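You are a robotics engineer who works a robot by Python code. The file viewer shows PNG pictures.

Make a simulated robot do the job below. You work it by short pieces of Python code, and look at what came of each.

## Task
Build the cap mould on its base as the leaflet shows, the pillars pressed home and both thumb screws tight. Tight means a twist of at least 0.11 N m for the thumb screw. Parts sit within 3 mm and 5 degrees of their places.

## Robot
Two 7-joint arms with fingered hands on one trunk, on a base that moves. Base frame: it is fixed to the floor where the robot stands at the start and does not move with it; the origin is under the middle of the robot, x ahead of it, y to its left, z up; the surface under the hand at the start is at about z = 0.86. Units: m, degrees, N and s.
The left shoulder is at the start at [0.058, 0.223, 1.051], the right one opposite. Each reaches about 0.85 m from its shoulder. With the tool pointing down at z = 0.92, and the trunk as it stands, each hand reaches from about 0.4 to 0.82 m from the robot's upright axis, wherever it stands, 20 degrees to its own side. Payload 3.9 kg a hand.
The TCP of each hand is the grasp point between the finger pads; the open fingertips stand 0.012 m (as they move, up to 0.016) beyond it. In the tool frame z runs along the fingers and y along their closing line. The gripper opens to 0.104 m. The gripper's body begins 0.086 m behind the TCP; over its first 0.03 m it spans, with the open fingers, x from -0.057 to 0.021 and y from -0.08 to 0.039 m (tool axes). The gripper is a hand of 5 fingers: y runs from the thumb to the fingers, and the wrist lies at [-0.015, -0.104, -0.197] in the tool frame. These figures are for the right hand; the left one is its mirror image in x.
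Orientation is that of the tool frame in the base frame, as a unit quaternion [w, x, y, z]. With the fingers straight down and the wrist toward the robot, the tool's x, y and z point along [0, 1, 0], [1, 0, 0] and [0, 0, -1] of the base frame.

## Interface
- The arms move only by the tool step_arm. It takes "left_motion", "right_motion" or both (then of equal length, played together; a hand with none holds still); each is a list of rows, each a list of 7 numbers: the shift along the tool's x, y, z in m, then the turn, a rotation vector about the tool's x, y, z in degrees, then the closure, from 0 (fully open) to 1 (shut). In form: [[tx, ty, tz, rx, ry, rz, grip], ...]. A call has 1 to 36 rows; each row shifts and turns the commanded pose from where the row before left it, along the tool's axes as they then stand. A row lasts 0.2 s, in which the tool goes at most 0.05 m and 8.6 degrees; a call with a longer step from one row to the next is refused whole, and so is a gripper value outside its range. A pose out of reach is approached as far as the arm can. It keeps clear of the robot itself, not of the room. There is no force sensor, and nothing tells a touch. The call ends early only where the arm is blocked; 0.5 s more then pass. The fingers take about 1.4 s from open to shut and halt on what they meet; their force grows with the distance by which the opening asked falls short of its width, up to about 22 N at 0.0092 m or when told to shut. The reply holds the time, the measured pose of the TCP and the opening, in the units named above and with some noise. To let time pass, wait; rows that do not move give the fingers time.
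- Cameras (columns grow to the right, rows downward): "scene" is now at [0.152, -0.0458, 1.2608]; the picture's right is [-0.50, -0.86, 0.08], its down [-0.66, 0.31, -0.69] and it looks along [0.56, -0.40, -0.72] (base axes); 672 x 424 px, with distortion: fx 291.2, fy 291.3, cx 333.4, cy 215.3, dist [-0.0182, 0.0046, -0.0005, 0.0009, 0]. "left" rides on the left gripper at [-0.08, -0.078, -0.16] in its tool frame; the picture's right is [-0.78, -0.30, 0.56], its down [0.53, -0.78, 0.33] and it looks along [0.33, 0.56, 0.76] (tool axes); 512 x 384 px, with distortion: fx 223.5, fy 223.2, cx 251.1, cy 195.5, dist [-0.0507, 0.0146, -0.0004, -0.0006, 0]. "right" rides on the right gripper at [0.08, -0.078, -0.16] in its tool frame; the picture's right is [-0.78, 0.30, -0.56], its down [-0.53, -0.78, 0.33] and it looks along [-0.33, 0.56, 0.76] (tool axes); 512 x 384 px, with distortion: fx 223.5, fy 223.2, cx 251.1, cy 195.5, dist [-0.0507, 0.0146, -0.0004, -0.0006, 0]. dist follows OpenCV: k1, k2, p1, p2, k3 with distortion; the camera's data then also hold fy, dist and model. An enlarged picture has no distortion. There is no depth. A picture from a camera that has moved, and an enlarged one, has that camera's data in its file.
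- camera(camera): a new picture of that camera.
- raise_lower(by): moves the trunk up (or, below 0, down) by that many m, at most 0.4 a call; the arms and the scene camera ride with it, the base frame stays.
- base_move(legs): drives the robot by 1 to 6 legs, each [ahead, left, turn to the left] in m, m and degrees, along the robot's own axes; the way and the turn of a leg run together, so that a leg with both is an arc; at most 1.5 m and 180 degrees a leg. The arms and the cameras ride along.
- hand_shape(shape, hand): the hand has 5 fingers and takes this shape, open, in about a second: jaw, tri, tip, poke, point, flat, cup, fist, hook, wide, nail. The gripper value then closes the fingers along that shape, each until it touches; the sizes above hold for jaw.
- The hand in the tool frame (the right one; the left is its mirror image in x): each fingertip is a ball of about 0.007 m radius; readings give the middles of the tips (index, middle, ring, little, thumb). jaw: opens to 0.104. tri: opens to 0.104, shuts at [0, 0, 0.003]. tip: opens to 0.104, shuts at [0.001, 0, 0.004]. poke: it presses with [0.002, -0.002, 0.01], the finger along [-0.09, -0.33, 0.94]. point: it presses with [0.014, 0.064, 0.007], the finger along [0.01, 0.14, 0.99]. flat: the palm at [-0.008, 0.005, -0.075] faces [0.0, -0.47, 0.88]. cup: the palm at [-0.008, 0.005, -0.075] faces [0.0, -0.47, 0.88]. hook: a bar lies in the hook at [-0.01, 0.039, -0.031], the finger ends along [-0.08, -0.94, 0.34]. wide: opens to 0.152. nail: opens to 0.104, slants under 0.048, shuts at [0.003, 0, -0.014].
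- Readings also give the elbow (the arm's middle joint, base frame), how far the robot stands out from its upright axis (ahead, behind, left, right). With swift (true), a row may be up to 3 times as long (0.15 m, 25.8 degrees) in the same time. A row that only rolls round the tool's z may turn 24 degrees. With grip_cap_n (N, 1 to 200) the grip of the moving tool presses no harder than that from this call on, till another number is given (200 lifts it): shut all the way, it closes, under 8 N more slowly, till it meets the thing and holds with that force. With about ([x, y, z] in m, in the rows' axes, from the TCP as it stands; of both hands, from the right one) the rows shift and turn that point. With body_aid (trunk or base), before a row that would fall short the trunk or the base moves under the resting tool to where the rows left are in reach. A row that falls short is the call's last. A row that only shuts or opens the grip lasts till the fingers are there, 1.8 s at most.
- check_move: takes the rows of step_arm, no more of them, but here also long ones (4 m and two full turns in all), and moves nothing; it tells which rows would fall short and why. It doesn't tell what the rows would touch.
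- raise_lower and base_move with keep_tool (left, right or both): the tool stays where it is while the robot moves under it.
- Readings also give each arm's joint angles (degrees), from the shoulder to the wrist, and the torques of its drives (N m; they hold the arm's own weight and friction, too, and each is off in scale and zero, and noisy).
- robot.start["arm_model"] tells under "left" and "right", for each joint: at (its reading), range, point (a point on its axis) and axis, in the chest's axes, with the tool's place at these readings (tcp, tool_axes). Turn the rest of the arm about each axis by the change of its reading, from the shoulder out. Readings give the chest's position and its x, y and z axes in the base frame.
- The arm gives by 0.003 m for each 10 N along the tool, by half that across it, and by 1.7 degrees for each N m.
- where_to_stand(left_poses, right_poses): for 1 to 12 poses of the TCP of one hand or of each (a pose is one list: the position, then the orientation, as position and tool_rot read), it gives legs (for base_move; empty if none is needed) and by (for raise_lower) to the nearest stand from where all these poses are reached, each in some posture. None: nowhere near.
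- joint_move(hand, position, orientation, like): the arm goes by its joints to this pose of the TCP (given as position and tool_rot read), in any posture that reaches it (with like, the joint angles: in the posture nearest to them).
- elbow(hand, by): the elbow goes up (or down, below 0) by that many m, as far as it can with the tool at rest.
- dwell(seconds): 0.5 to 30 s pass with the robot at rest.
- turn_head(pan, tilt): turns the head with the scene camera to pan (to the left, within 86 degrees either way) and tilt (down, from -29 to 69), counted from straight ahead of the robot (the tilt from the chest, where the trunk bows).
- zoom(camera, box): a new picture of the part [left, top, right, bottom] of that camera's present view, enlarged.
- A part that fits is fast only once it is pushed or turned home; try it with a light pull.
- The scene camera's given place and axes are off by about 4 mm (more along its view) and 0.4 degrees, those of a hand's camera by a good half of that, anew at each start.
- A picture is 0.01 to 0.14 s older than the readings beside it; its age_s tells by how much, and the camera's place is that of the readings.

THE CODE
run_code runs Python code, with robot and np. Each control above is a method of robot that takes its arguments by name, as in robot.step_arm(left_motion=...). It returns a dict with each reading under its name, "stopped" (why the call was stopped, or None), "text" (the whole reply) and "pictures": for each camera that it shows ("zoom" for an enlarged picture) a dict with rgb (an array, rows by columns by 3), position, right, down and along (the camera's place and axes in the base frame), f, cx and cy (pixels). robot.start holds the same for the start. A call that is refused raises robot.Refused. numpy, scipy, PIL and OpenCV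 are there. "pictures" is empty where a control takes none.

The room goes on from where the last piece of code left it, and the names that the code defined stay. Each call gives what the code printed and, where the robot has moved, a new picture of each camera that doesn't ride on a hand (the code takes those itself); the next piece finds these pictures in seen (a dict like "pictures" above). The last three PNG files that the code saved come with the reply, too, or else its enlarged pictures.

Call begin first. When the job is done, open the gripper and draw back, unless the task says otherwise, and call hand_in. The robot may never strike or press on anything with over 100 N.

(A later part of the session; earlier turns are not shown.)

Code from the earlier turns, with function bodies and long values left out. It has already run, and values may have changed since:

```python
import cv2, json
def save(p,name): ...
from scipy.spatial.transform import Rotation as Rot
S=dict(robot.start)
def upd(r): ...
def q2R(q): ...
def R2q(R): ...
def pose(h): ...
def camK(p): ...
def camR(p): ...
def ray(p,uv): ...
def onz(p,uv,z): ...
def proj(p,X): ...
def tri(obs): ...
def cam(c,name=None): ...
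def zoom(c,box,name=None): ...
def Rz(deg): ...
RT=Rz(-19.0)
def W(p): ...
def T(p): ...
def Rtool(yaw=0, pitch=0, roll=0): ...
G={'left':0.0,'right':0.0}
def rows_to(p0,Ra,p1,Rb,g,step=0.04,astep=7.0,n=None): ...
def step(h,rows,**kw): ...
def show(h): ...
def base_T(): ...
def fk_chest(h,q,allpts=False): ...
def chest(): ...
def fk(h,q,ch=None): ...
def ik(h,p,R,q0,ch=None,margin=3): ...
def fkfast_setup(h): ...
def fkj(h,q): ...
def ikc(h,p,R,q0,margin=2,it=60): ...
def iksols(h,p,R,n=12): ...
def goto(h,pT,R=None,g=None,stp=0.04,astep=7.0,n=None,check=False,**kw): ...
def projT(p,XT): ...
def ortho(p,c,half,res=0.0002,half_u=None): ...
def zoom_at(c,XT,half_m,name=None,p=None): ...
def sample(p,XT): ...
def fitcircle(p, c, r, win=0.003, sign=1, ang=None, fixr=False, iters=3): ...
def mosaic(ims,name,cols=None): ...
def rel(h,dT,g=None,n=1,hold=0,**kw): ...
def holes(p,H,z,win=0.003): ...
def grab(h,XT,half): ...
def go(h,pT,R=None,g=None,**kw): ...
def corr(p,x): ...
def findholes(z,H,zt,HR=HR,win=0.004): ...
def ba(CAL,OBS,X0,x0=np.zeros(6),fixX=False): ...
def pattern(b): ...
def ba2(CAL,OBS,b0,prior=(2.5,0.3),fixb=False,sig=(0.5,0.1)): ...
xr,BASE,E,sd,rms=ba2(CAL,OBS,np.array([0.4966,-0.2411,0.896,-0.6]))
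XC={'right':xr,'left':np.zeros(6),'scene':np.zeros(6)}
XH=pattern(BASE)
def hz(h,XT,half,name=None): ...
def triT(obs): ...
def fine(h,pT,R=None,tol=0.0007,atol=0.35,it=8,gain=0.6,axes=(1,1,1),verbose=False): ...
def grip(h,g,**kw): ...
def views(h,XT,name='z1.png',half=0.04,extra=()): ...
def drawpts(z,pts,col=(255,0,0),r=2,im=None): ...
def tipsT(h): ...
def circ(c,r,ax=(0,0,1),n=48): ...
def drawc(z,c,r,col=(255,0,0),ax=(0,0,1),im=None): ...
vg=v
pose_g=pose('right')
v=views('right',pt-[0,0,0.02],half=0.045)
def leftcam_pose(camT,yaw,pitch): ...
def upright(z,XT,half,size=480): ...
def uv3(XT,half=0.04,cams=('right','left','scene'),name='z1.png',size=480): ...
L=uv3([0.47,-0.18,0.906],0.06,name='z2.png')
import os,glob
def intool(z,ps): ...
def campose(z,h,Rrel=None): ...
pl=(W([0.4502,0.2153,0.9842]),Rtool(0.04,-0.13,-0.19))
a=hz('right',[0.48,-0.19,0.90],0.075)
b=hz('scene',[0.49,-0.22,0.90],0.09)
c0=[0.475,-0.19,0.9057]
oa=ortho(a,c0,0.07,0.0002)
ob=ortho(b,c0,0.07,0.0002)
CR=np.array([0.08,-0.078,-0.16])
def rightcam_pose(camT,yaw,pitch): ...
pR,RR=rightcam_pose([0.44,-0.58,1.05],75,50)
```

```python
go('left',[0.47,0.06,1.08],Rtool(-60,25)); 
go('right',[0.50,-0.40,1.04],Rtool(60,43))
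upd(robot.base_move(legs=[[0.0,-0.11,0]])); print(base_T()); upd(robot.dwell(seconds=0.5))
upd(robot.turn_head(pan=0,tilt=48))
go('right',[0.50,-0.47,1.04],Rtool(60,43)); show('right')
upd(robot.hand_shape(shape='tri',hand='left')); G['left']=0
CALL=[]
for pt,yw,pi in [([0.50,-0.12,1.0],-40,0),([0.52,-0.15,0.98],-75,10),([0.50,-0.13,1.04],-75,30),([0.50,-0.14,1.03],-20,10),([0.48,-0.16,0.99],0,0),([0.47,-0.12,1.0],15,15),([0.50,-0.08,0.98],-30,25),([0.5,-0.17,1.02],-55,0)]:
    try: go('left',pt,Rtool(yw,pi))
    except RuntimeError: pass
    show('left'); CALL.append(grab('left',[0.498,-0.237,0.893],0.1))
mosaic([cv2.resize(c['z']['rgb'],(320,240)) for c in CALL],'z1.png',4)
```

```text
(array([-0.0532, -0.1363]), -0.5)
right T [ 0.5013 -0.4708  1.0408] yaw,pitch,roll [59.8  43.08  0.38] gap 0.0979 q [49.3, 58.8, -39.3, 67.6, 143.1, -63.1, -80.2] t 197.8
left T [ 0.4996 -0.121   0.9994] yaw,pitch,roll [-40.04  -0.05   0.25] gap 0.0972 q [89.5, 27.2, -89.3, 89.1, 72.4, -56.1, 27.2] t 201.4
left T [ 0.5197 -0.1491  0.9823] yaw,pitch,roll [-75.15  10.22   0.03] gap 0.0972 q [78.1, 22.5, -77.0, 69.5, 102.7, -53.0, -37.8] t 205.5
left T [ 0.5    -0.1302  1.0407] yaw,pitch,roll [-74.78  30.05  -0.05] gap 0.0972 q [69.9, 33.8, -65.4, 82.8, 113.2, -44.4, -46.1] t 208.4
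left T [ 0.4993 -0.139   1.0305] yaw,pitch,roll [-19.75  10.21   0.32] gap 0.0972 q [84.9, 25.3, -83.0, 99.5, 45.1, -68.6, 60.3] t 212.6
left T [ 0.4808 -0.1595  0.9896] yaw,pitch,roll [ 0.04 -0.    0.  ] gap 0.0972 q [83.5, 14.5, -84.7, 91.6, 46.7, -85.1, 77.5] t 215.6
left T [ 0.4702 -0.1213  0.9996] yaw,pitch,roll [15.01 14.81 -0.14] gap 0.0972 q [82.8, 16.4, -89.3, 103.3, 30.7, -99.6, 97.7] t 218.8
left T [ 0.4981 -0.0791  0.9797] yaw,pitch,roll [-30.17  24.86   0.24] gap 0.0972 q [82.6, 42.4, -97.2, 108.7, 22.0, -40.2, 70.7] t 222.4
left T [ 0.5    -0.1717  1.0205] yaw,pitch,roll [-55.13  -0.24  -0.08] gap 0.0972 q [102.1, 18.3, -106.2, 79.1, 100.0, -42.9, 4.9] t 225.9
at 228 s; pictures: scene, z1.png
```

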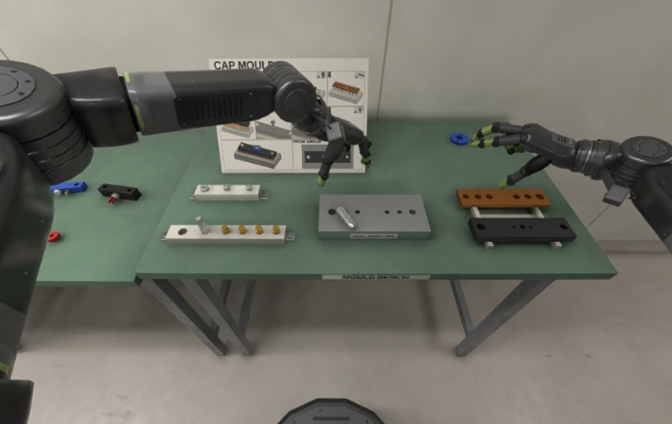

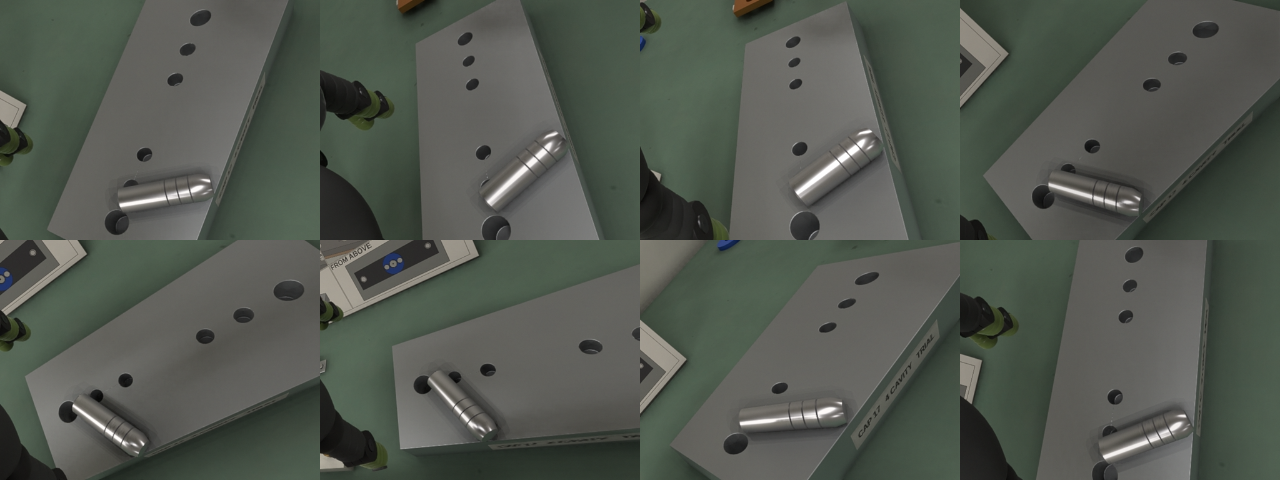

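```python
OBL=[{k:v_ for k,v_ in findholes(c['z'],XH,BASE[2]).items() if k!=1} for c in CALL]; print([list(o) for o in OBL])
xl,BL,E_,sd,rms=ba2(CALL,OBL,BASE.copy()); print(xl,(BL-BASE)*[1e3,1e3,1e3,1],sd,rms,E_.std(0))
xl,BL,E_,sd,rms=ba2(CALL,OBL,BASE.copy(),fixb=True); print(xl,sd,rms,E_.std(0))
XC['left']=xl
c0=[0.470,-0.175,0.9057]
ims=[]
for k in (0,3,7):
    o=ortho(corr(CALL[k]['z'],xl+E_[k]),c0,0.05,0.0002)
    for X in ([0.4976,-0.1607],[0.4388,-0.1925]):
        cv2.circle(o,(int(250-(X[1]-c0[1])/0.0002),int(250-(X[0]-c0[0])/0.0002)),4,(255,0,0),1)
    ims.append(o)
mosaic(ims,'z1.png')
```

```text
[[0, 2, 3, 4, 5], [2, 3, 5], [2, 3], [0, 2, 3, 4, 5], [0, 2, 3, 4, 5], [0, 2, 3], [0, 2, 3, 5], [2, 3, 4, 5]]
[-0.7261 -1.1512  1.7404 -0.1255 -0.0588 -0.0279] [ 0.3294 -1.2147 -1.1988  0.0921] [0.9946 0.9749 0.9032 0.1723 0.1434 0.1682 0.6208 0.6376 1.3008 0.2419] 0.42861205825722126 [0.2349 0.223  0.5564 0.0497 0.0433 0.0237]
[-1.9987 -0.4563  0.6496 -0.2127 -0.088  -0.0696] [ 0.4767  0.5254  0.402   0.0958  0.098   0.054  30.     30.     30.     30.    ] 0.5213309697392581 [0.2223 0.2494 0.7562 0.0427 0.0562 0.0332]
at 228 s; pictures: z1.png
```

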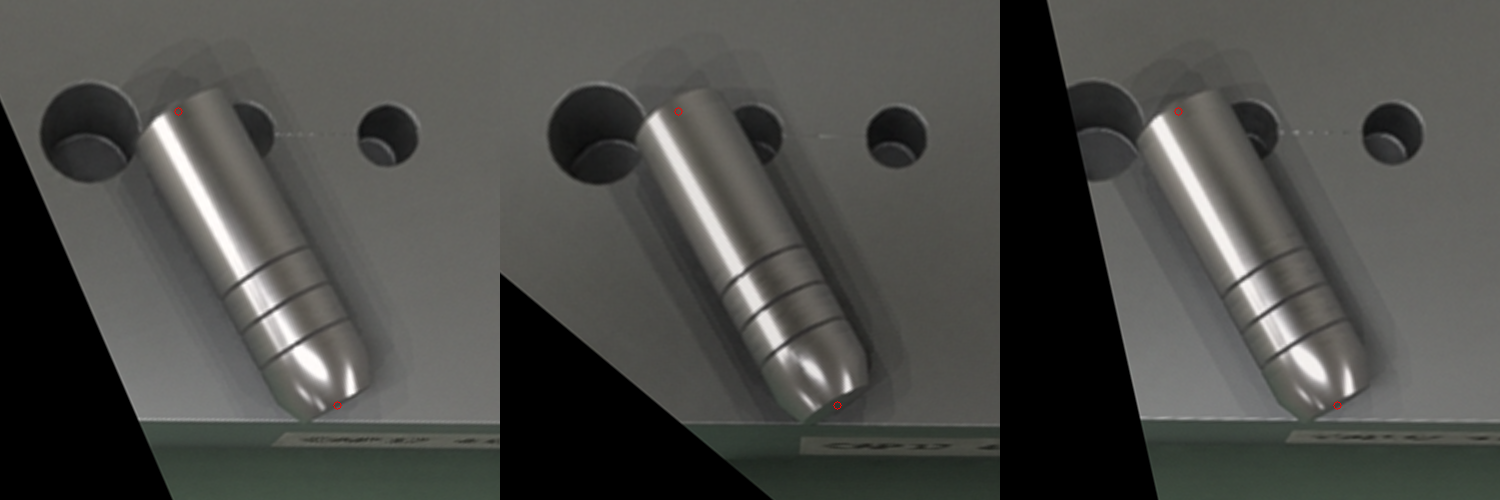

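```python
def az(a): return np.array([np.cos(np.radians(a)),np.sin(np.radians(a)),0])
UP=np.array([0,0,1.])
def Rxz(x,z): return RT@np.array([x,np.cross(z,x),z]).T
tl=np.radians(12); df=az(28.4)
Rpick=Rxz(np.cos(tl)*df+np.sin(tl)*UP,np.sin(tl)*df-np.cos(tl)*UP)
ppick=np.array([0.4388,-0.1925,0.9092])+df*0.028
def Rplace(a): return Rxz(-np.cos(tl)*UP-np.sin(tl)*az(a),-np.sin(tl)*UP+np.cos(tl)*az(a))
def chk(h,wps):
    p0,Ra=pose(h); rows=[]
    for pT,R in wps:
        rows+=rows_to(p0,Ra,W(pT),R,G[h],n=1); p0,Ra=W(pT),R
    r=robot.check_move(**{h+'_motion':rows}); print('\n'.join(l for l in r['text'].split('\n') if 'fingertips' not in l))
for a in (-60,-45,-75):
    chk('left',[(ppick+[0,0,0.04],Rpick),(ppick,Rpick),(ppick+[0,0,0.06],Rpick),([XH[0][0],XH[0][1],0.99],Rplace(a)),([XH[0][0],XH[0][1],0.92],Rplace(a))])
```

```text
every row is in reach
every row is in reach
every row is in reach
at 231 s; pictures: scene
```

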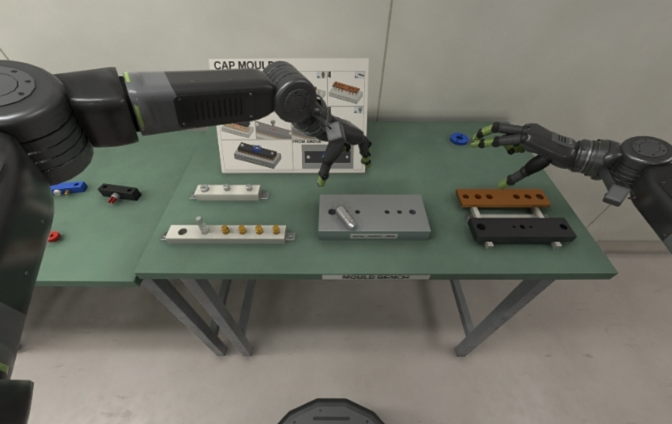

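```python
go('left',ppick+[0,0,0.09],Rpick,g=0.6); show('left')
go('left',[XH[0][0],XH[0][1],1.01],Rplace(-60),astep=6); show('left'); print(T(S['left_elbow']))
go('left',[XH[0][0],XH[0][1],0.975],Rplace(-60),g=0.8,stp=0.01); show('left'); print(tipsT('left'))
a=cam('right'); b=upright(hz('right',[0.46,-0.08,0.95],0.14),[0.46,-0.08,0.95],0.16,600); c=upright(hz('scene',[0.42,-0.06,0.95],0.16),[0.42,-0.06,0.95],0.16,600)
mosaic([b,c],'z1.png')
```

```text
left T [ 0.4624 -0.1795  0.9981] yaw,pitch,roll [-61.46   0.3   11.84] gap 0.0556 q [108.7, 17.1, -116.0, 94.0, 80.3, -35.5, 22.0] t 233.5
left T [ 0.4983 -0.1429  1.0121] yaw,pitch,roll [ 29.73  -0.02 -77.89] gap 0.0405 q [32.3, 25.6, -49.3, 109.1, -11.1, -43.3, 133.0] t 238.5
[0.1369 0.2169 0.9573]
left T [ 0.4969 -0.144   0.9746] yaw,pitch,roll [ 30.13   0.1  -77.72] gap 0.02 q [28.2, 24.0, -49.1, 105.0, -17.4, -38.5, 135.8] t 240.0
[[ 0.5146 -0.1402  0.9825]
 [ 0.5131 -0.1364  0.965 ]
 [ 0.4615 -0.0963  0.9615]
 [ 0.4561 -0.0892  0.9523]
 [ 0.483  -0.1554  0.9744]]
at 243 s; pictures: scene, z1.png
```

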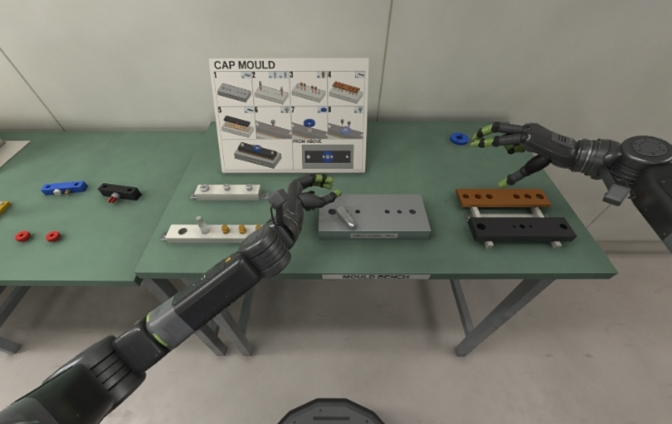

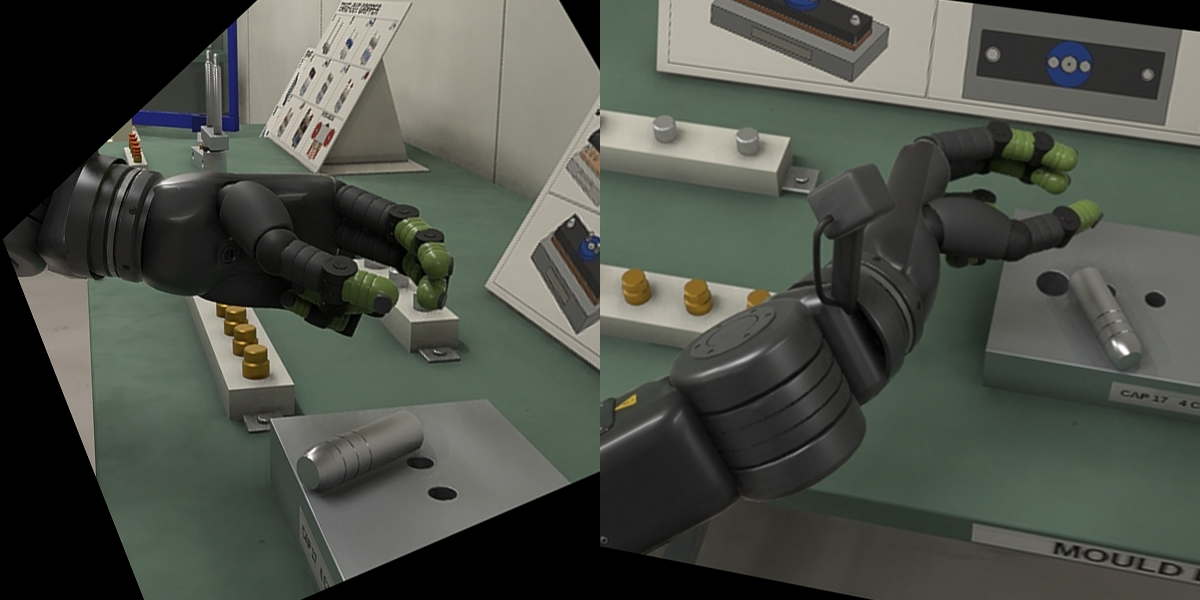

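```python
go('left',[XH[0][0],XH[0][1],1.01],Rplace(-60),g=0.55)
go('left',ppick+[0,0,0.09],Rpick,astep=6); show('left')
go('left',ppick+[0,0,0.03],Rpick,stp=0.015); fine('left',ppick+[0,0,0.03],Rpick)
go('left',ppick+[0,0,0.003],Rpick,stp=0.006); fine('left',ppick+[0,0,0.0005],Rpick); show('left'); print(tipsT('left')[[0,1,4]])
V=uv3([0.465,-0.179,0.91],0.045)
```

```text
left T [ 0.4634 -0.1788  0.9995] yaw,pitch,roll [-61.64  -0.15  12.22] gap 0.0456 q [110.6, 15.7, -119.3, 93.7, 81.7, -33.1, 22.4] t 250.0
left T [ 0.4635 -0.1789  0.9098] yaw,pitch,roll [-61.52  -0.17  11.88] gap 0.0456 q [100.8, 13.6, -122.9, 90.2, 67.1, -28.2, 31.5] t 260.5
[[ 0.4712 -0.2088  0.904 ]
 [ 0.4864 -0.202   0.9081]
 [ 0.4489 -0.1512  0.9067]]
at 263 s; pictures: scene, z1.png
```

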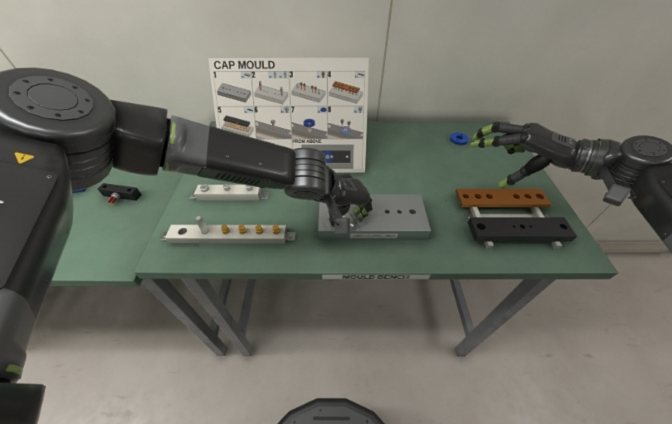

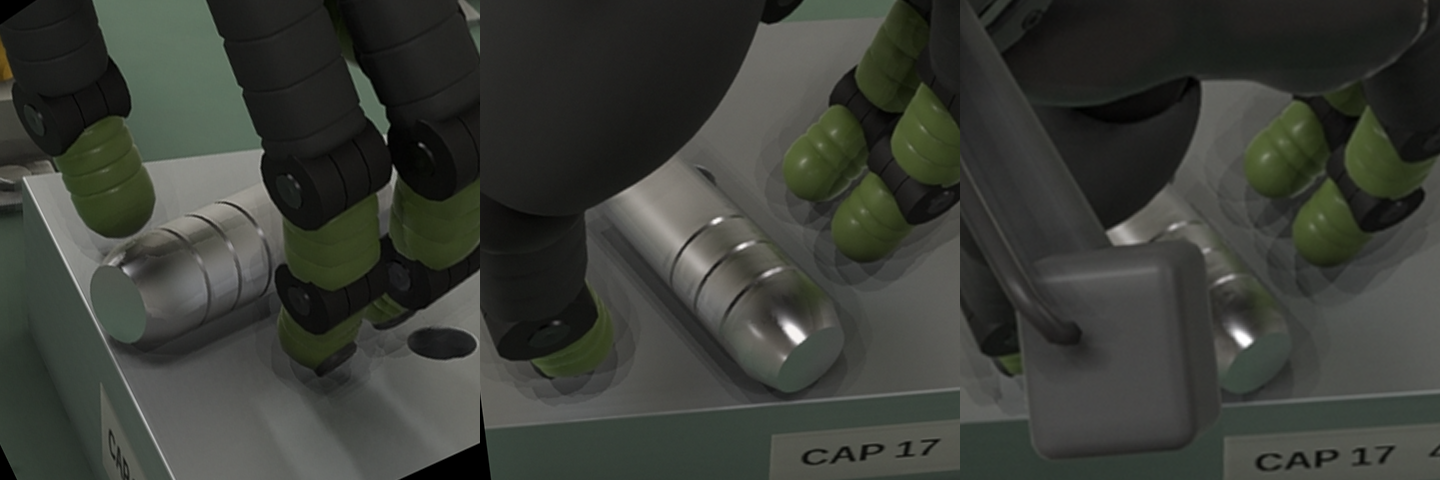

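```python
step('left',[[0,0,0,0,0,0,g] for g in (0.6,0.65,0.7,0.73,0.76)],grip_cap_n=14)
grip('left',1.0,grip_cap_n=14); show('left'); print(S['left_fingertips'])
Va=uv3([0.465,-0.179,0.91],0.045,cams=('right','left'),name=None)
rel('left',[0,0,0.012],n=4); show('left'); print(S['left_fingertips'])
Vb=uv3([0.465,-0.179,0.922],0.045,cams=('right','left'),name=None)
mosaic(Va+Vb,'z1.png',2)
```

```text
left T [ 0.4623 -0.1796  0.9107] yaw,pitch,roll [-61.42  -0.05  11.76] gap 0.0145 q [100.8, 13.6, -122.8, 90.3, 67.1, -28.3, 31.6] t 268.9
[[-0.0086, 0.0103, 0.004], [0.0089, 0.0096, 0.0044], [0.0257, -0.0064, -0.0578], [0.0362, -0.008, -0.0641], [0.0002, -0.0209, 0.0027]]
left T [ 0.4643 -0.1807  0.9206] yaw,pitch,roll [-61.41  -0.17  11.77] gap 0.0137 q [102.0, 13.4, -123.5, 90.5, 68.6, -27.8, 31.1] t 272.3
[[-0.0089, 0.01, 0.0044], [0.0089, 0.0096, 0.0044], [0.025, -0.0035, -0.0665], [0.0367, -0.0073, -0.0705], [-0.0005, -0.0195, 0.0033]]
at 274 s; pictures: scene, z1.png
```

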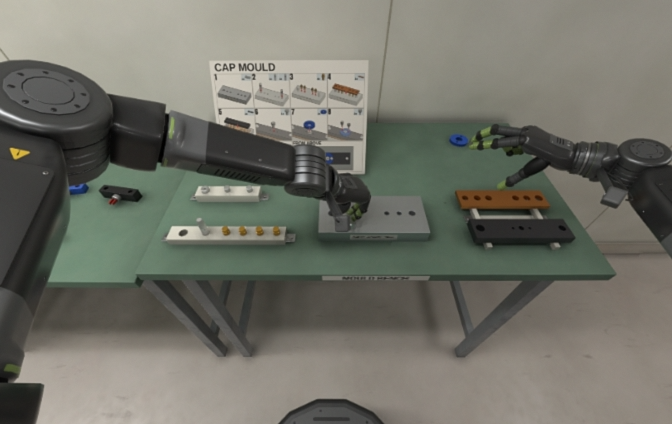

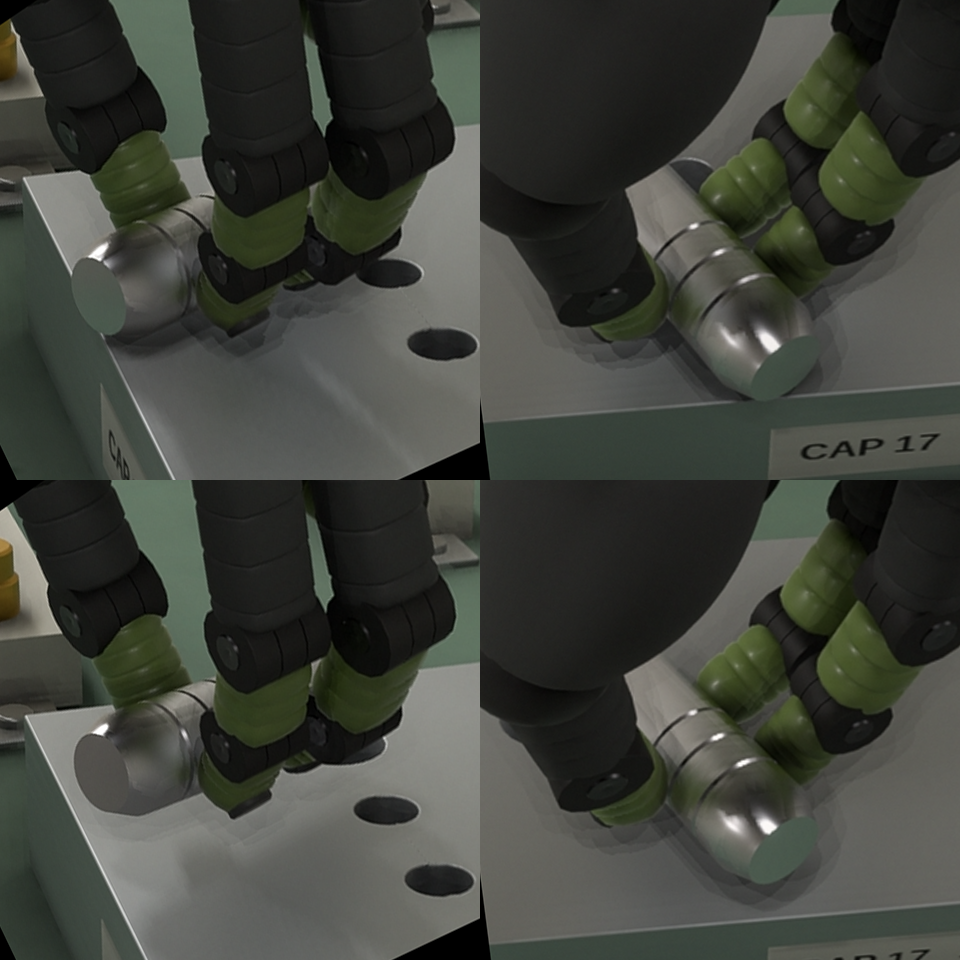

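```python
def toolview(h,c=(0,0,0),half=0.035,size=400):
    p,R=pose(h); XT=T(p+R@np.array(c)); z=intool(hz(h,XT,half*1.2),(p,R))
    o=z['position']; a=W(c)-o; d=np.linalg.norm(a); a/=d
    rt=np.cross(a,W([0,0,-1.])); rt/=np.linalg.norm(rt); dn=np.cross(a,rt)
    f=size/2/(half/d); cc=(size-1)/2
    xx,yy=np.meshgrid((np.arange(size)-cc)/f,(np.arange(size)-cc)/f)
    uv=projT(z,(o+d*(a+xx[...,None]*rt+yy[...,None]*dn))@RT).astype(np.float32)
    return dict(rgb=cv2.remap(np.asarray(z['rgb']).astype(np.uint8),uv[...,0],uv[...,1],cv2.INTER_CUBIC),position=o,right=rt,down=dn,along=a,f=f,cx=cc,cy=cc)
t0=toolview('left'); c0_=S['clock']; upd(robot.dwell(seconds=2)); t1=toolview('left'); print(c0_,S['clock'],S['left_fingertips'])
mosaic([t0,t1,np.clip(np.abs(t0['rgb'].astype(int)-t1['rgb'])*4,0,255)],'z1.png')
```

```text
272.3 279.3 [[-0.0093, 0.0101, 0.0029], [0.0089, 0.0096, 0.0044], [0.025, -0.0035, -0.0665], [0.0367, -0.0073, -0.0705], [-0.0005, -0.0195, 0.0033]]
at 280 s; pictures: scene, z1.png
```

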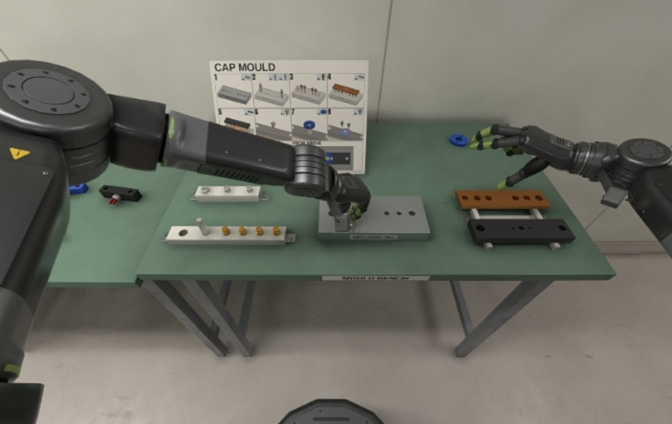

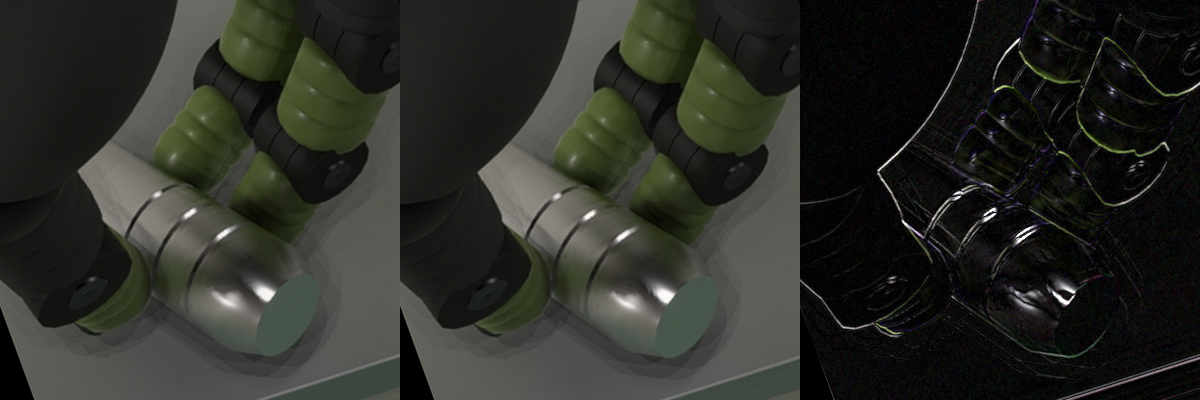

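```python
go('left',[0.475,-0.175,0.96],Rpick,stp=0.01)
go('left',[XH[0][0],XH[0][1],0.98],Rplace(-60),astep=4); show('left'); print(S['left_fingertips'])
go('left',[XH[0][0],XH[0][1],0.96],Rplace(-60),stp=0.007); upd(robot.dwell(seconds=0.5)); show('left')
V=uv3([XH[0][0],XH[0][1],0.94],0.06)
```

```text
left T [ 0.4984 -0.1411  0.9803] yaw,pitch,roll [ 30.19   0.03 -77.89] gap 0.0115 q [23.7, 20.2, -42.5, 105.0, -14.0, -36.7, 126.4] t 290.9
[[-0.0093, 0.0101, 0.0029], [0.007, 0.0085, 0.0042], [0.025, -0.0035, -0.0665], [0.0367, -0.0073, -0.0705], [0.0001, -0.0195, 0.0027]]
left T [ 0.497  -0.1456  0.9613] yaw,pitch,roll [ 30.09  -0.11 -78.11] gap 0.0112 q [21.4, 18.6, -41.6, 102.5, -16.8, -33.4, 126.8] t 293.1
at 296 s; pictures: scene, z1.png
```

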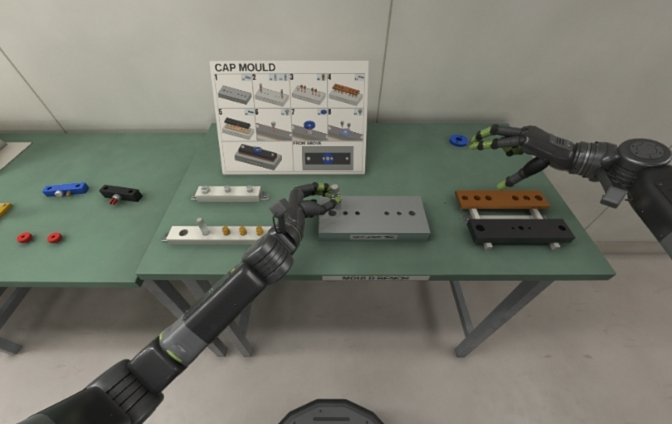

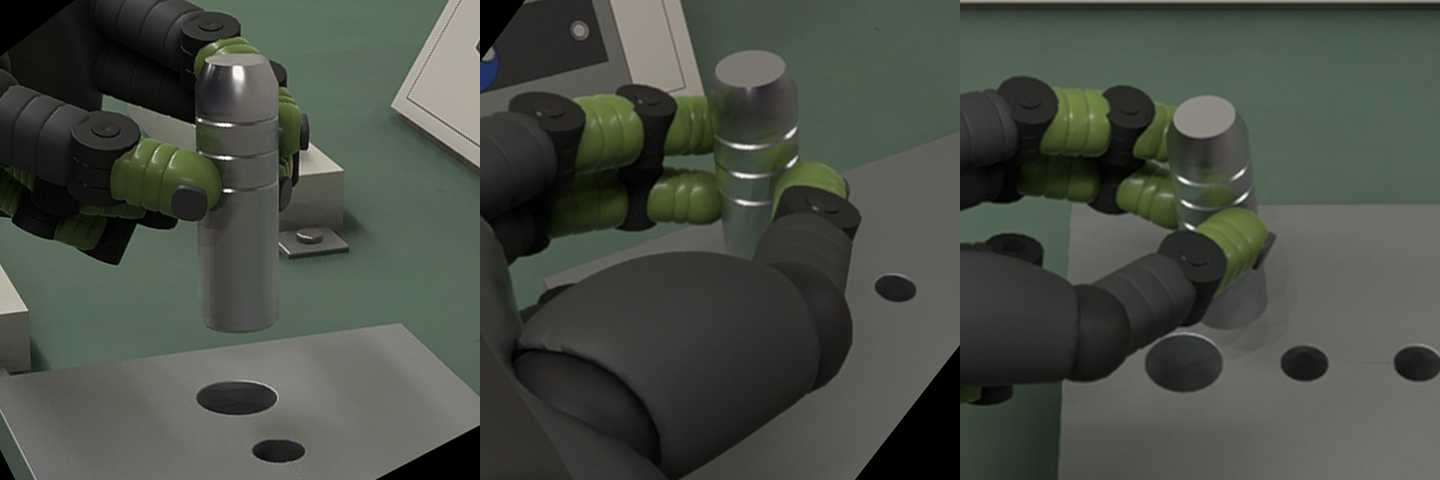

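```python
def anchor(z,XT,uv):
    o,r=ray(z,uv); a=W(XT)-o; a/=np.linalg.norm(a); Rr=Rot.from_rotvec(np.cross(r,a)).as_matrix()
    q=dict(z)
    for k in('right','down','along'): q[k]=Rr@z[k]
    return q
def autoanchor(z,i):
    o=findholes(z,XH,BASE[2]); 
    if i not in o: i=min(o,key=lambda k:abs(k-i))
    return anchor(z,XH[i],o[i][0])
def drawcyl(z,top,foot,r,im=None,col=(255,0,0),rt=None):
    ax=np.array(top)-foot; im=drawc(z,foot,r,col,ax,im); im=drawc(z,top,rt or r,col,ax,im)
    n=np.cross(ax,T(z['position'])-foot); n*=r/np.linalg.norm(n)
    for s in(1,-1):
        a,b=projT(z,np.array([top+s*n,foot+s*n])); cv2.line(im,tuple(np.round(a*16).astype(int)),tuple(np.round(b*16).astype(int)),col,1,cv2.LINE_AA,4)
    return im
A=[anchor(V[0],XH[0],(236.5,397.5)),anchor(V[1],XH[2],(415.5,288)),anchor(V[2],XH[0],(224,363))]
top,e=triT([(A[0],(235,60)),(A[1],(269,68)),(A[2],(244,117))]); print(top,e)
foot,e=triT([(A[0],(240,318)),(A[2],(270,299))]); print(foot,e)
ax=top-foot; print(np.linalg.norm(ax),np.degrees(ax/np.linalg.norm(ax)))
mosaic([drawcyl(a,top,foot,0.01,rt=0.0075) for a in A],'z1.png')
```

```text
[ 0.495  -0.1481  0.9869] [0.31 0.32 0.59]
[ 0.4944 -0.1549  0.9231] [0.18 0.18]
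0.06410843464607124 [ 0.5686  6.0622 56.9713]
at 296 s; pictures: z1.png
```

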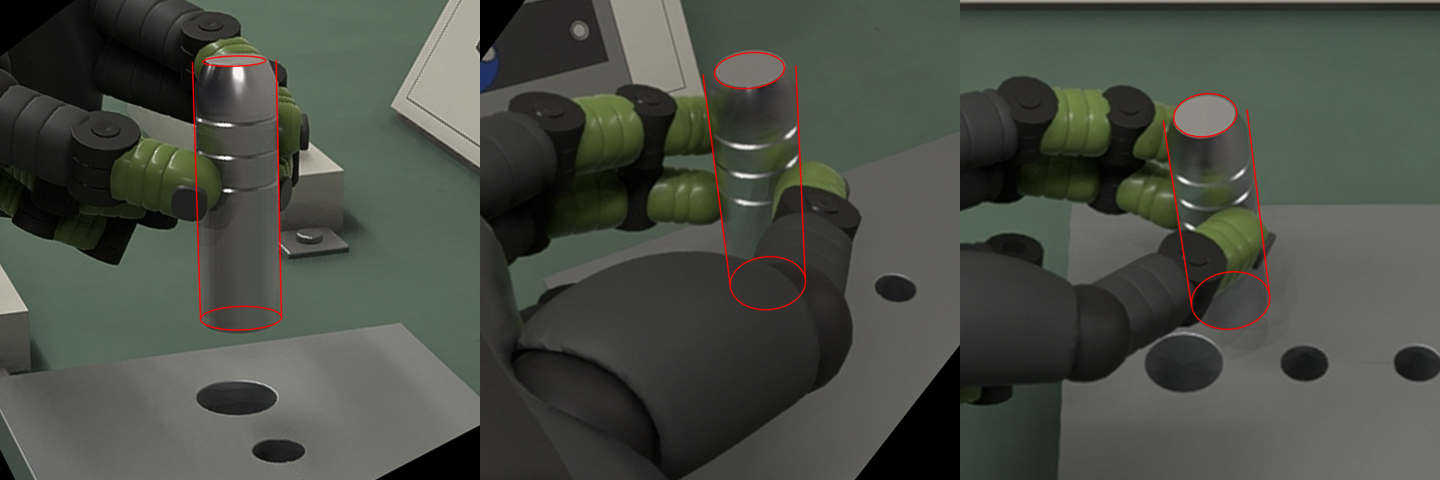

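```python
def part_in_tool(h,top,foot):
    p,R=pose(h); a=np.array(top)-foot; return R.T@(W(foot)-p), R.T@W(a/np.linalg.norm(a))
def tool_for(h,ft,at,footT,R=None):
    R=pose(h)[1] if R is None else R; a=R@at; c=np.cross(a,UP); s=np.linalg.norm(c)
    Rn=Rot.from_rotvec(c/s*np.arcsin(s)).as_matrix()@R if s>1e-9 else R
    return T(W(footT)-Rn@ft),Rn
foot=top-ax/np.linalg.norm(ax)*0.0655
ft,at=part_in_tool('left',top,foot)
tp,Rp=tool_for('left',ft,at,XH[0]+[0,0,0.004])
go('left',tp+[0,0,0.008],Rp,stp=0.006,astep=2); go('left',tp,Rp,stp=0.004); fine('left',tp,Rp,it=4); show('left'); print(tp,S['left_fingertips'])
V=uv3([XH[0][0],XH[0][1],0.925],0.045)
```

```text
left T [ 0.4991 -0.1375  0.9386] yaw,pitch,roll [ 29.83   3.23 -72.68] gap 0.0127 q [22.9, 20.6, -44.0, 101.1, -17.5, -34.6, 124.6] t 304.0
[ 0.4996 -0.1381  0.94  ] [[-0.009, 0.0101, 0.0039], [0.0101, 0.0094, 0.0027], [0.025, -0.0035, -0.0665], [0.0367, -0.0073, -0.0705], [0.0001, -0.0182, 0.0023]]
at 307 s; pictures: scene, z1.png
```

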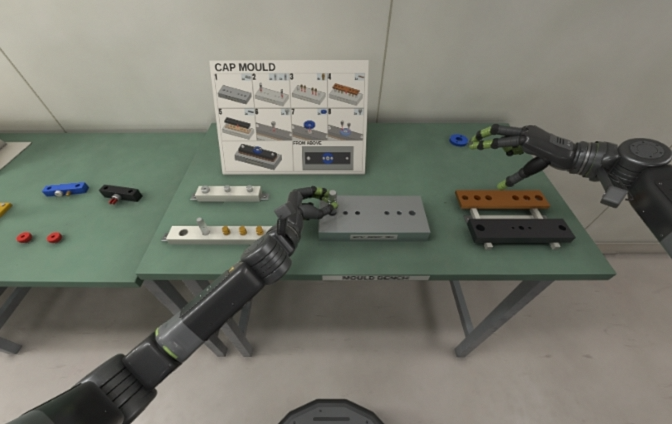

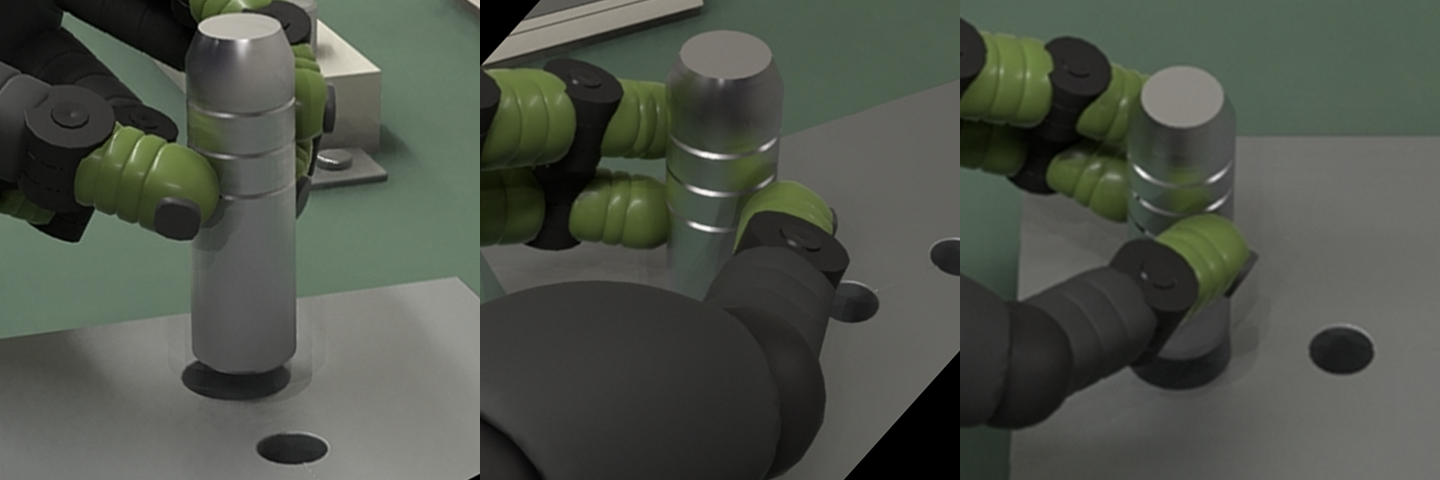

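```python
def lat(views_px,half,size=480):
    A=np.array([T(v_['right'])[:2] for v_,_ in views_px]); b=np.array([d*2*half/size for _,d in views_px])
    return np.r_[np.linalg.lstsq(A,b,rcond=None)[0],0]
d=lat([(V[0],236-244.5),(V[2],1)],0.045); print(d)
tp=T(pose('left')[0])+d+[0,0,-0.002]
fine('left',tp,Rp,it=6,tol=0.0005,verbose=True); show('left')
V=uv3([XH[0][0],XH[0][1],0.905],0.025,cams=('right','scene'))
```

```text
[-0.0017 -0.0002  0.    ]
0 [-1.7 -0.2 -2. ] [-0.17 -0.45  0.15]
1 [-1.   0.1 -1.7] [-0.13  0.15 -0.02]
2 [-1.6  1.7 -1.6] [-0.13  0.15 -0.02]
3 [-1.  -0.1 -0.5] [-0.13  0.15 -0.02]
4 [-1.6  0.9  0.4] [0.55 0.01 0.07]
5 [0.2 0.4 0.3] [-0.08 -0.03  0.03]
left T [ 0.4972 -0.1369  0.9365] yaw,pitch,roll [ 30.06   3.34 -73.04] gap 0.0126 q [21.7, 20.4, -43.4, 101.3, -18.5, -33.8, 124.8] t 313.3
at 315 s; pictures: scene, z1.png
```

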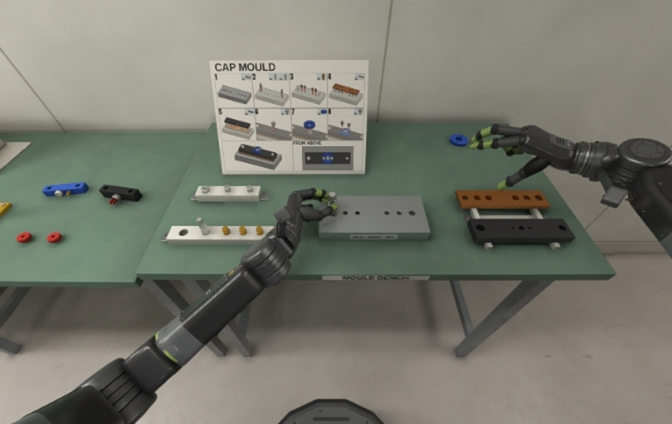

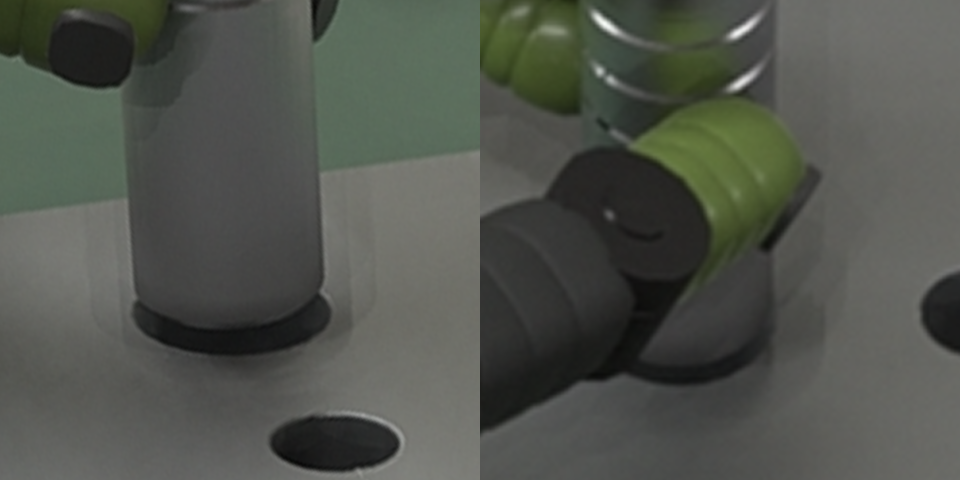

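```python
for d in ([0,0,-0.002],[0.0003,0,-0.002],[0.0006,0,-0.002],[0.0006,0,-0.002],[0.0003,0,-0.002]):
    rel('left',d,hold=1); print(np.round(T(pose('left')[0])*1000,1),S['left_finger_gap'])
V=uv3([XH[0][0],XH[0][1],0.92],0.045)
```

```text
[ 497.3 -136.8  935.8] 0.0126
[ 496.3 -137.7  933.5] 0.0126
[ 497.  -137.2  931.3] 0.0126
[ 497.2 -136.1  929.7] 0.0126
[ 498.2 -137.4  927.1] 0.0126
at 324 s; pictures: scene, z1.png
```

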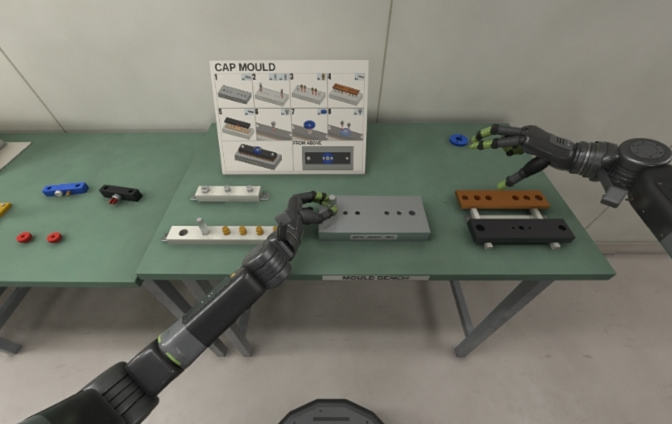

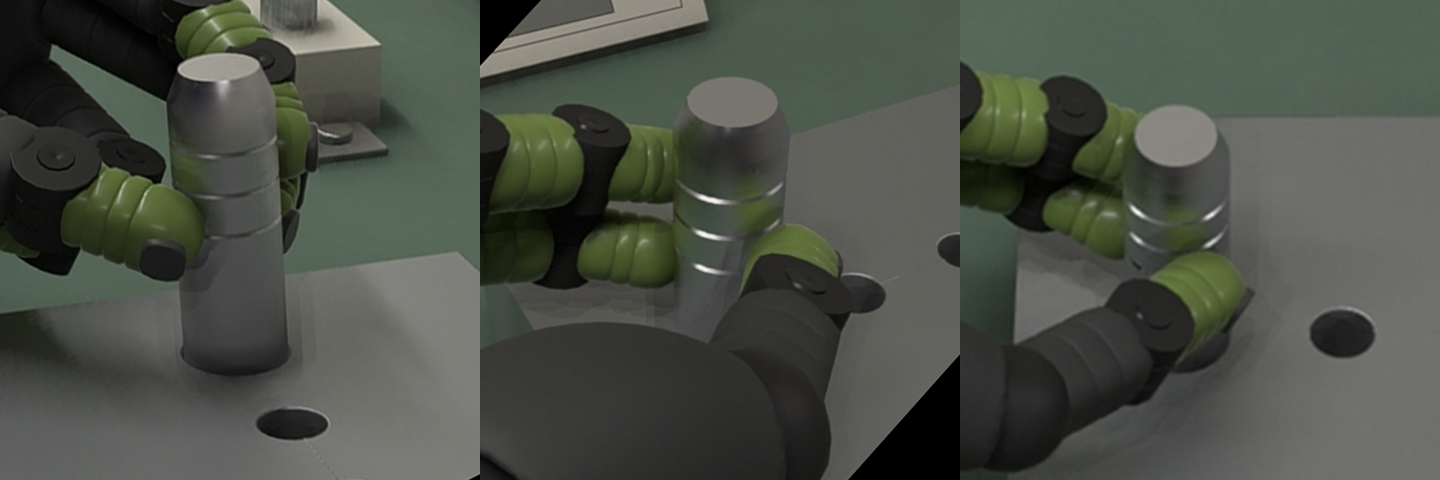

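```python
for d in ([0.0012,0,-0.001],[0.0006,0,-0.002],[0.0,0,-0.002],[0.0,0,-0.002]):
    rel('left',d,hold=1); print(np.round(T(pose('left')[0])*1000,1),S['left_finger_gap'])
V=uv3([XH[0][0],XH[0][1],0.92],0.045); print(tipsT('left'))
```

```text
[ 499.1 -136.4  926. ] 0.0126
[ 498.1 -136.9  923.1] 0.0126
[ 499.2 -136.8  921.2] 0.0126
[ 498.5 -137.9  920.7] 0.0125
[[ 0.51   -0.1386  0.9288]
 [ 0.5064 -0.1347  0.9104]
 [ 0.4602 -0.0781  0.916 ]
 [ 0.4538 -0.0735  0.9058]
 [ 0.4826 -0.1505  0.9179]]
at 332 s; pictures: scene, z1.png
```

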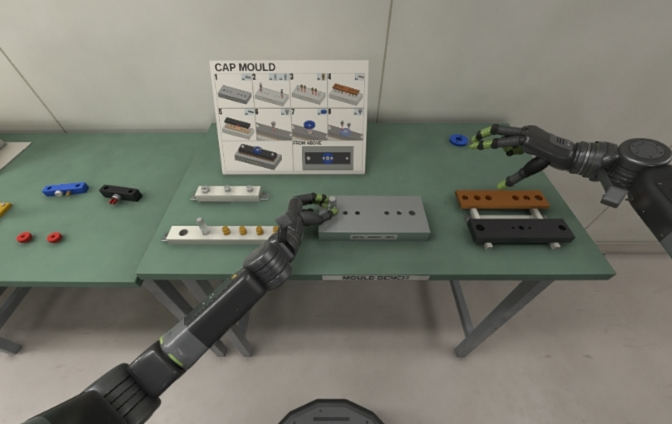

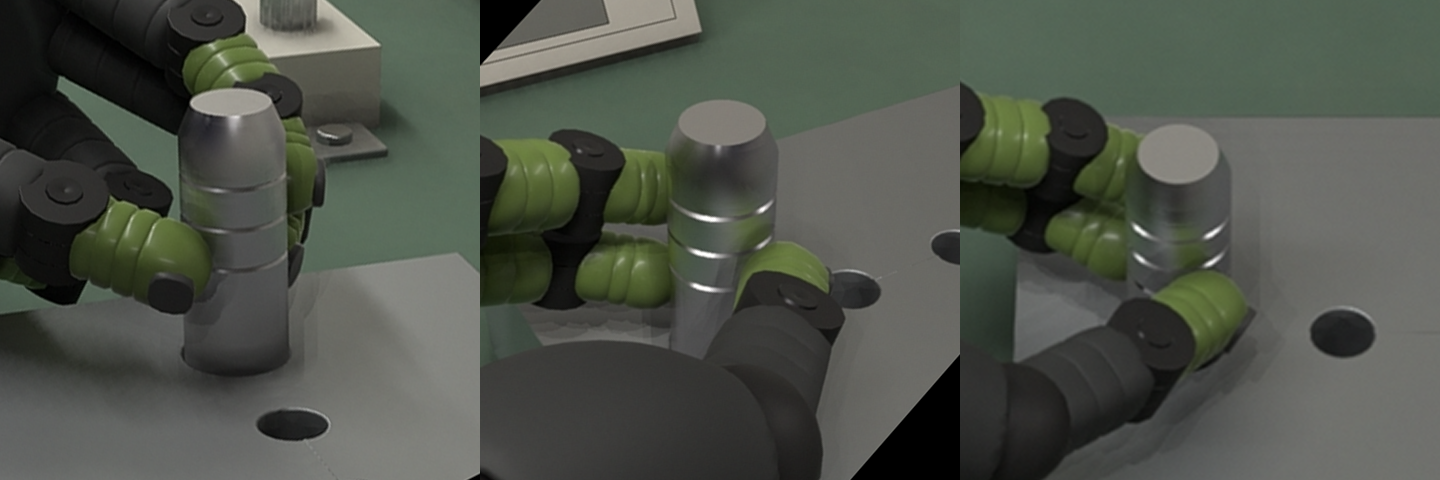

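```python
step('left',[[0,0,0,0,0,0,g] for g in (0.9,0.85,0.8,0.75,0.7,0.65,0.6,0.55,0.5,0.5)],grip_cap_n=200); show('left')
rel('left',[0,0,0.02],n=3); rel('left',[-0.01,0.02,0.07],n=4); show('left')
V=uv3([XH[0][0],XH[0][1],0.915],0.04)
```

```text
left T [ 0.4985 -0.1378  0.9204] yaw,pitch,roll [ 29.98   3.39 -72.99] gap 0.0512 q [20.3, 19.1, -42.4, 98.2, -20.6, -30.5, 125.2] t 337.6
left T [ 0.4901 -0.1157  1.0091] yaw,pitch,roll [ 30.06   3.34 -73.04] gap 0.0512 q [28.4, 27.1, -43.9, 113.2, -6.9, -45.3, 121.7] t 340.5
at 344 s; pictures: scene, z1.png
```

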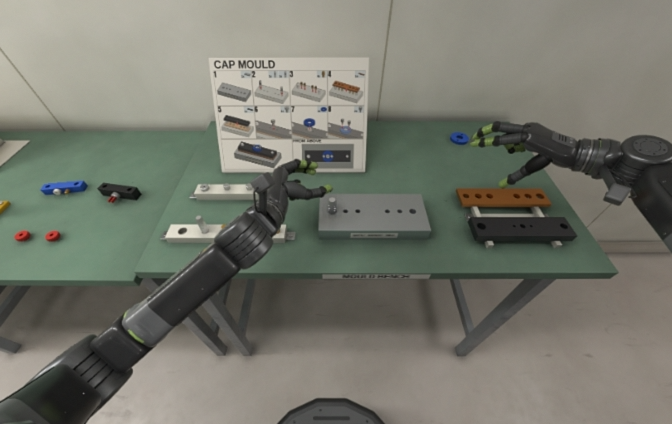

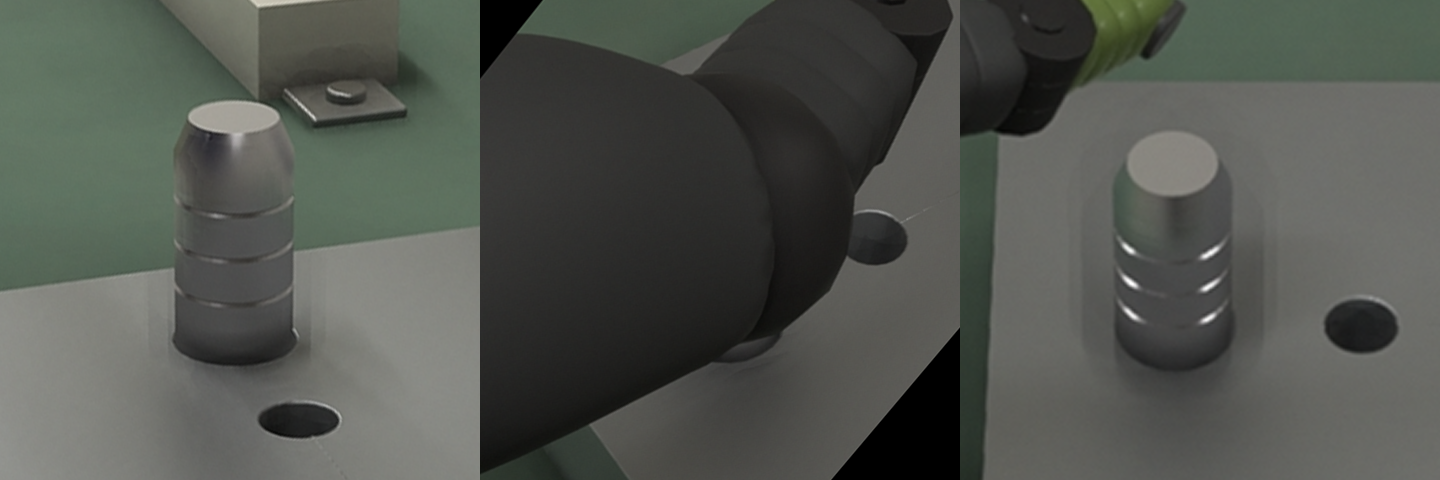

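```python
def height_on_axis(z,xy,uv):
    o,r=ray(z,uv); o=T(o); r=T(r); s=((np.array(xy[:2])-o[:2])@r[:2])/(r[:2]@r[:2]); return o[2]+s*r[2]
def pin_h(z,i,rt,h0,ref):
    z=anchor(z,XH[ref],findholes(z,XH,BASE[2])[ref][0]) if ref is not None else z
    c,r,e=fitcircle(z,XH[i]+[0,0,h0],rt,0.0025,0,fixr=True); uv=projT(z,c)
    return round((height_on_axis(z,XH[i],uv)-BASE[2])*1000,2),round(e,3)
a=anchor(V[0],XH[1],(299.5,419.5)); print((height_on_axis(a,XH[0],(234,117))-BASE[2])*1000)
b=anchor(V[2],XH[1],(401.5,324)); print((height_on_axis(b,XH[0],(212.5,163))-BASE[2])*1000)
print(pin_h(V[2],0,0.0075,0.04,1))
go('left',[0.49,-0.12,1.02],Rtool(-30,0),astep=6)
upd(robot.hand_shape(shape='poke',hand='left')); G['left']=0; show('left'); print(S['left_fingertips'])
go('left',[XH[0][0],XH[0][1],0.975],Rtool(-30,0),stp=0.015)
V=uv3([XH[0][0],XH[0][1],0.965],0.06)
```

```text
40.14071188576318
39.42372799400062
(np.float64(39.84), 0.101)
left T [ 0.4895 -0.1196  1.0207] yaw,pitch,roll [-30.14   0.23   0.28] gap 0.0 q [84.1, 26.5, -79.1, 93.8, 61.3, -68.6, 39.3] t 350.9
[[-0.0018, 0.0053, 0.005], [0.0095, -0.0029, -0.0419], [0.0257, -0.0075, -0.0515], [0.0369, -0.0075, -0.0572], [-0.0106, -0.0004, -0.038]]
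at 356 s; pictures: scene, z1.png
```

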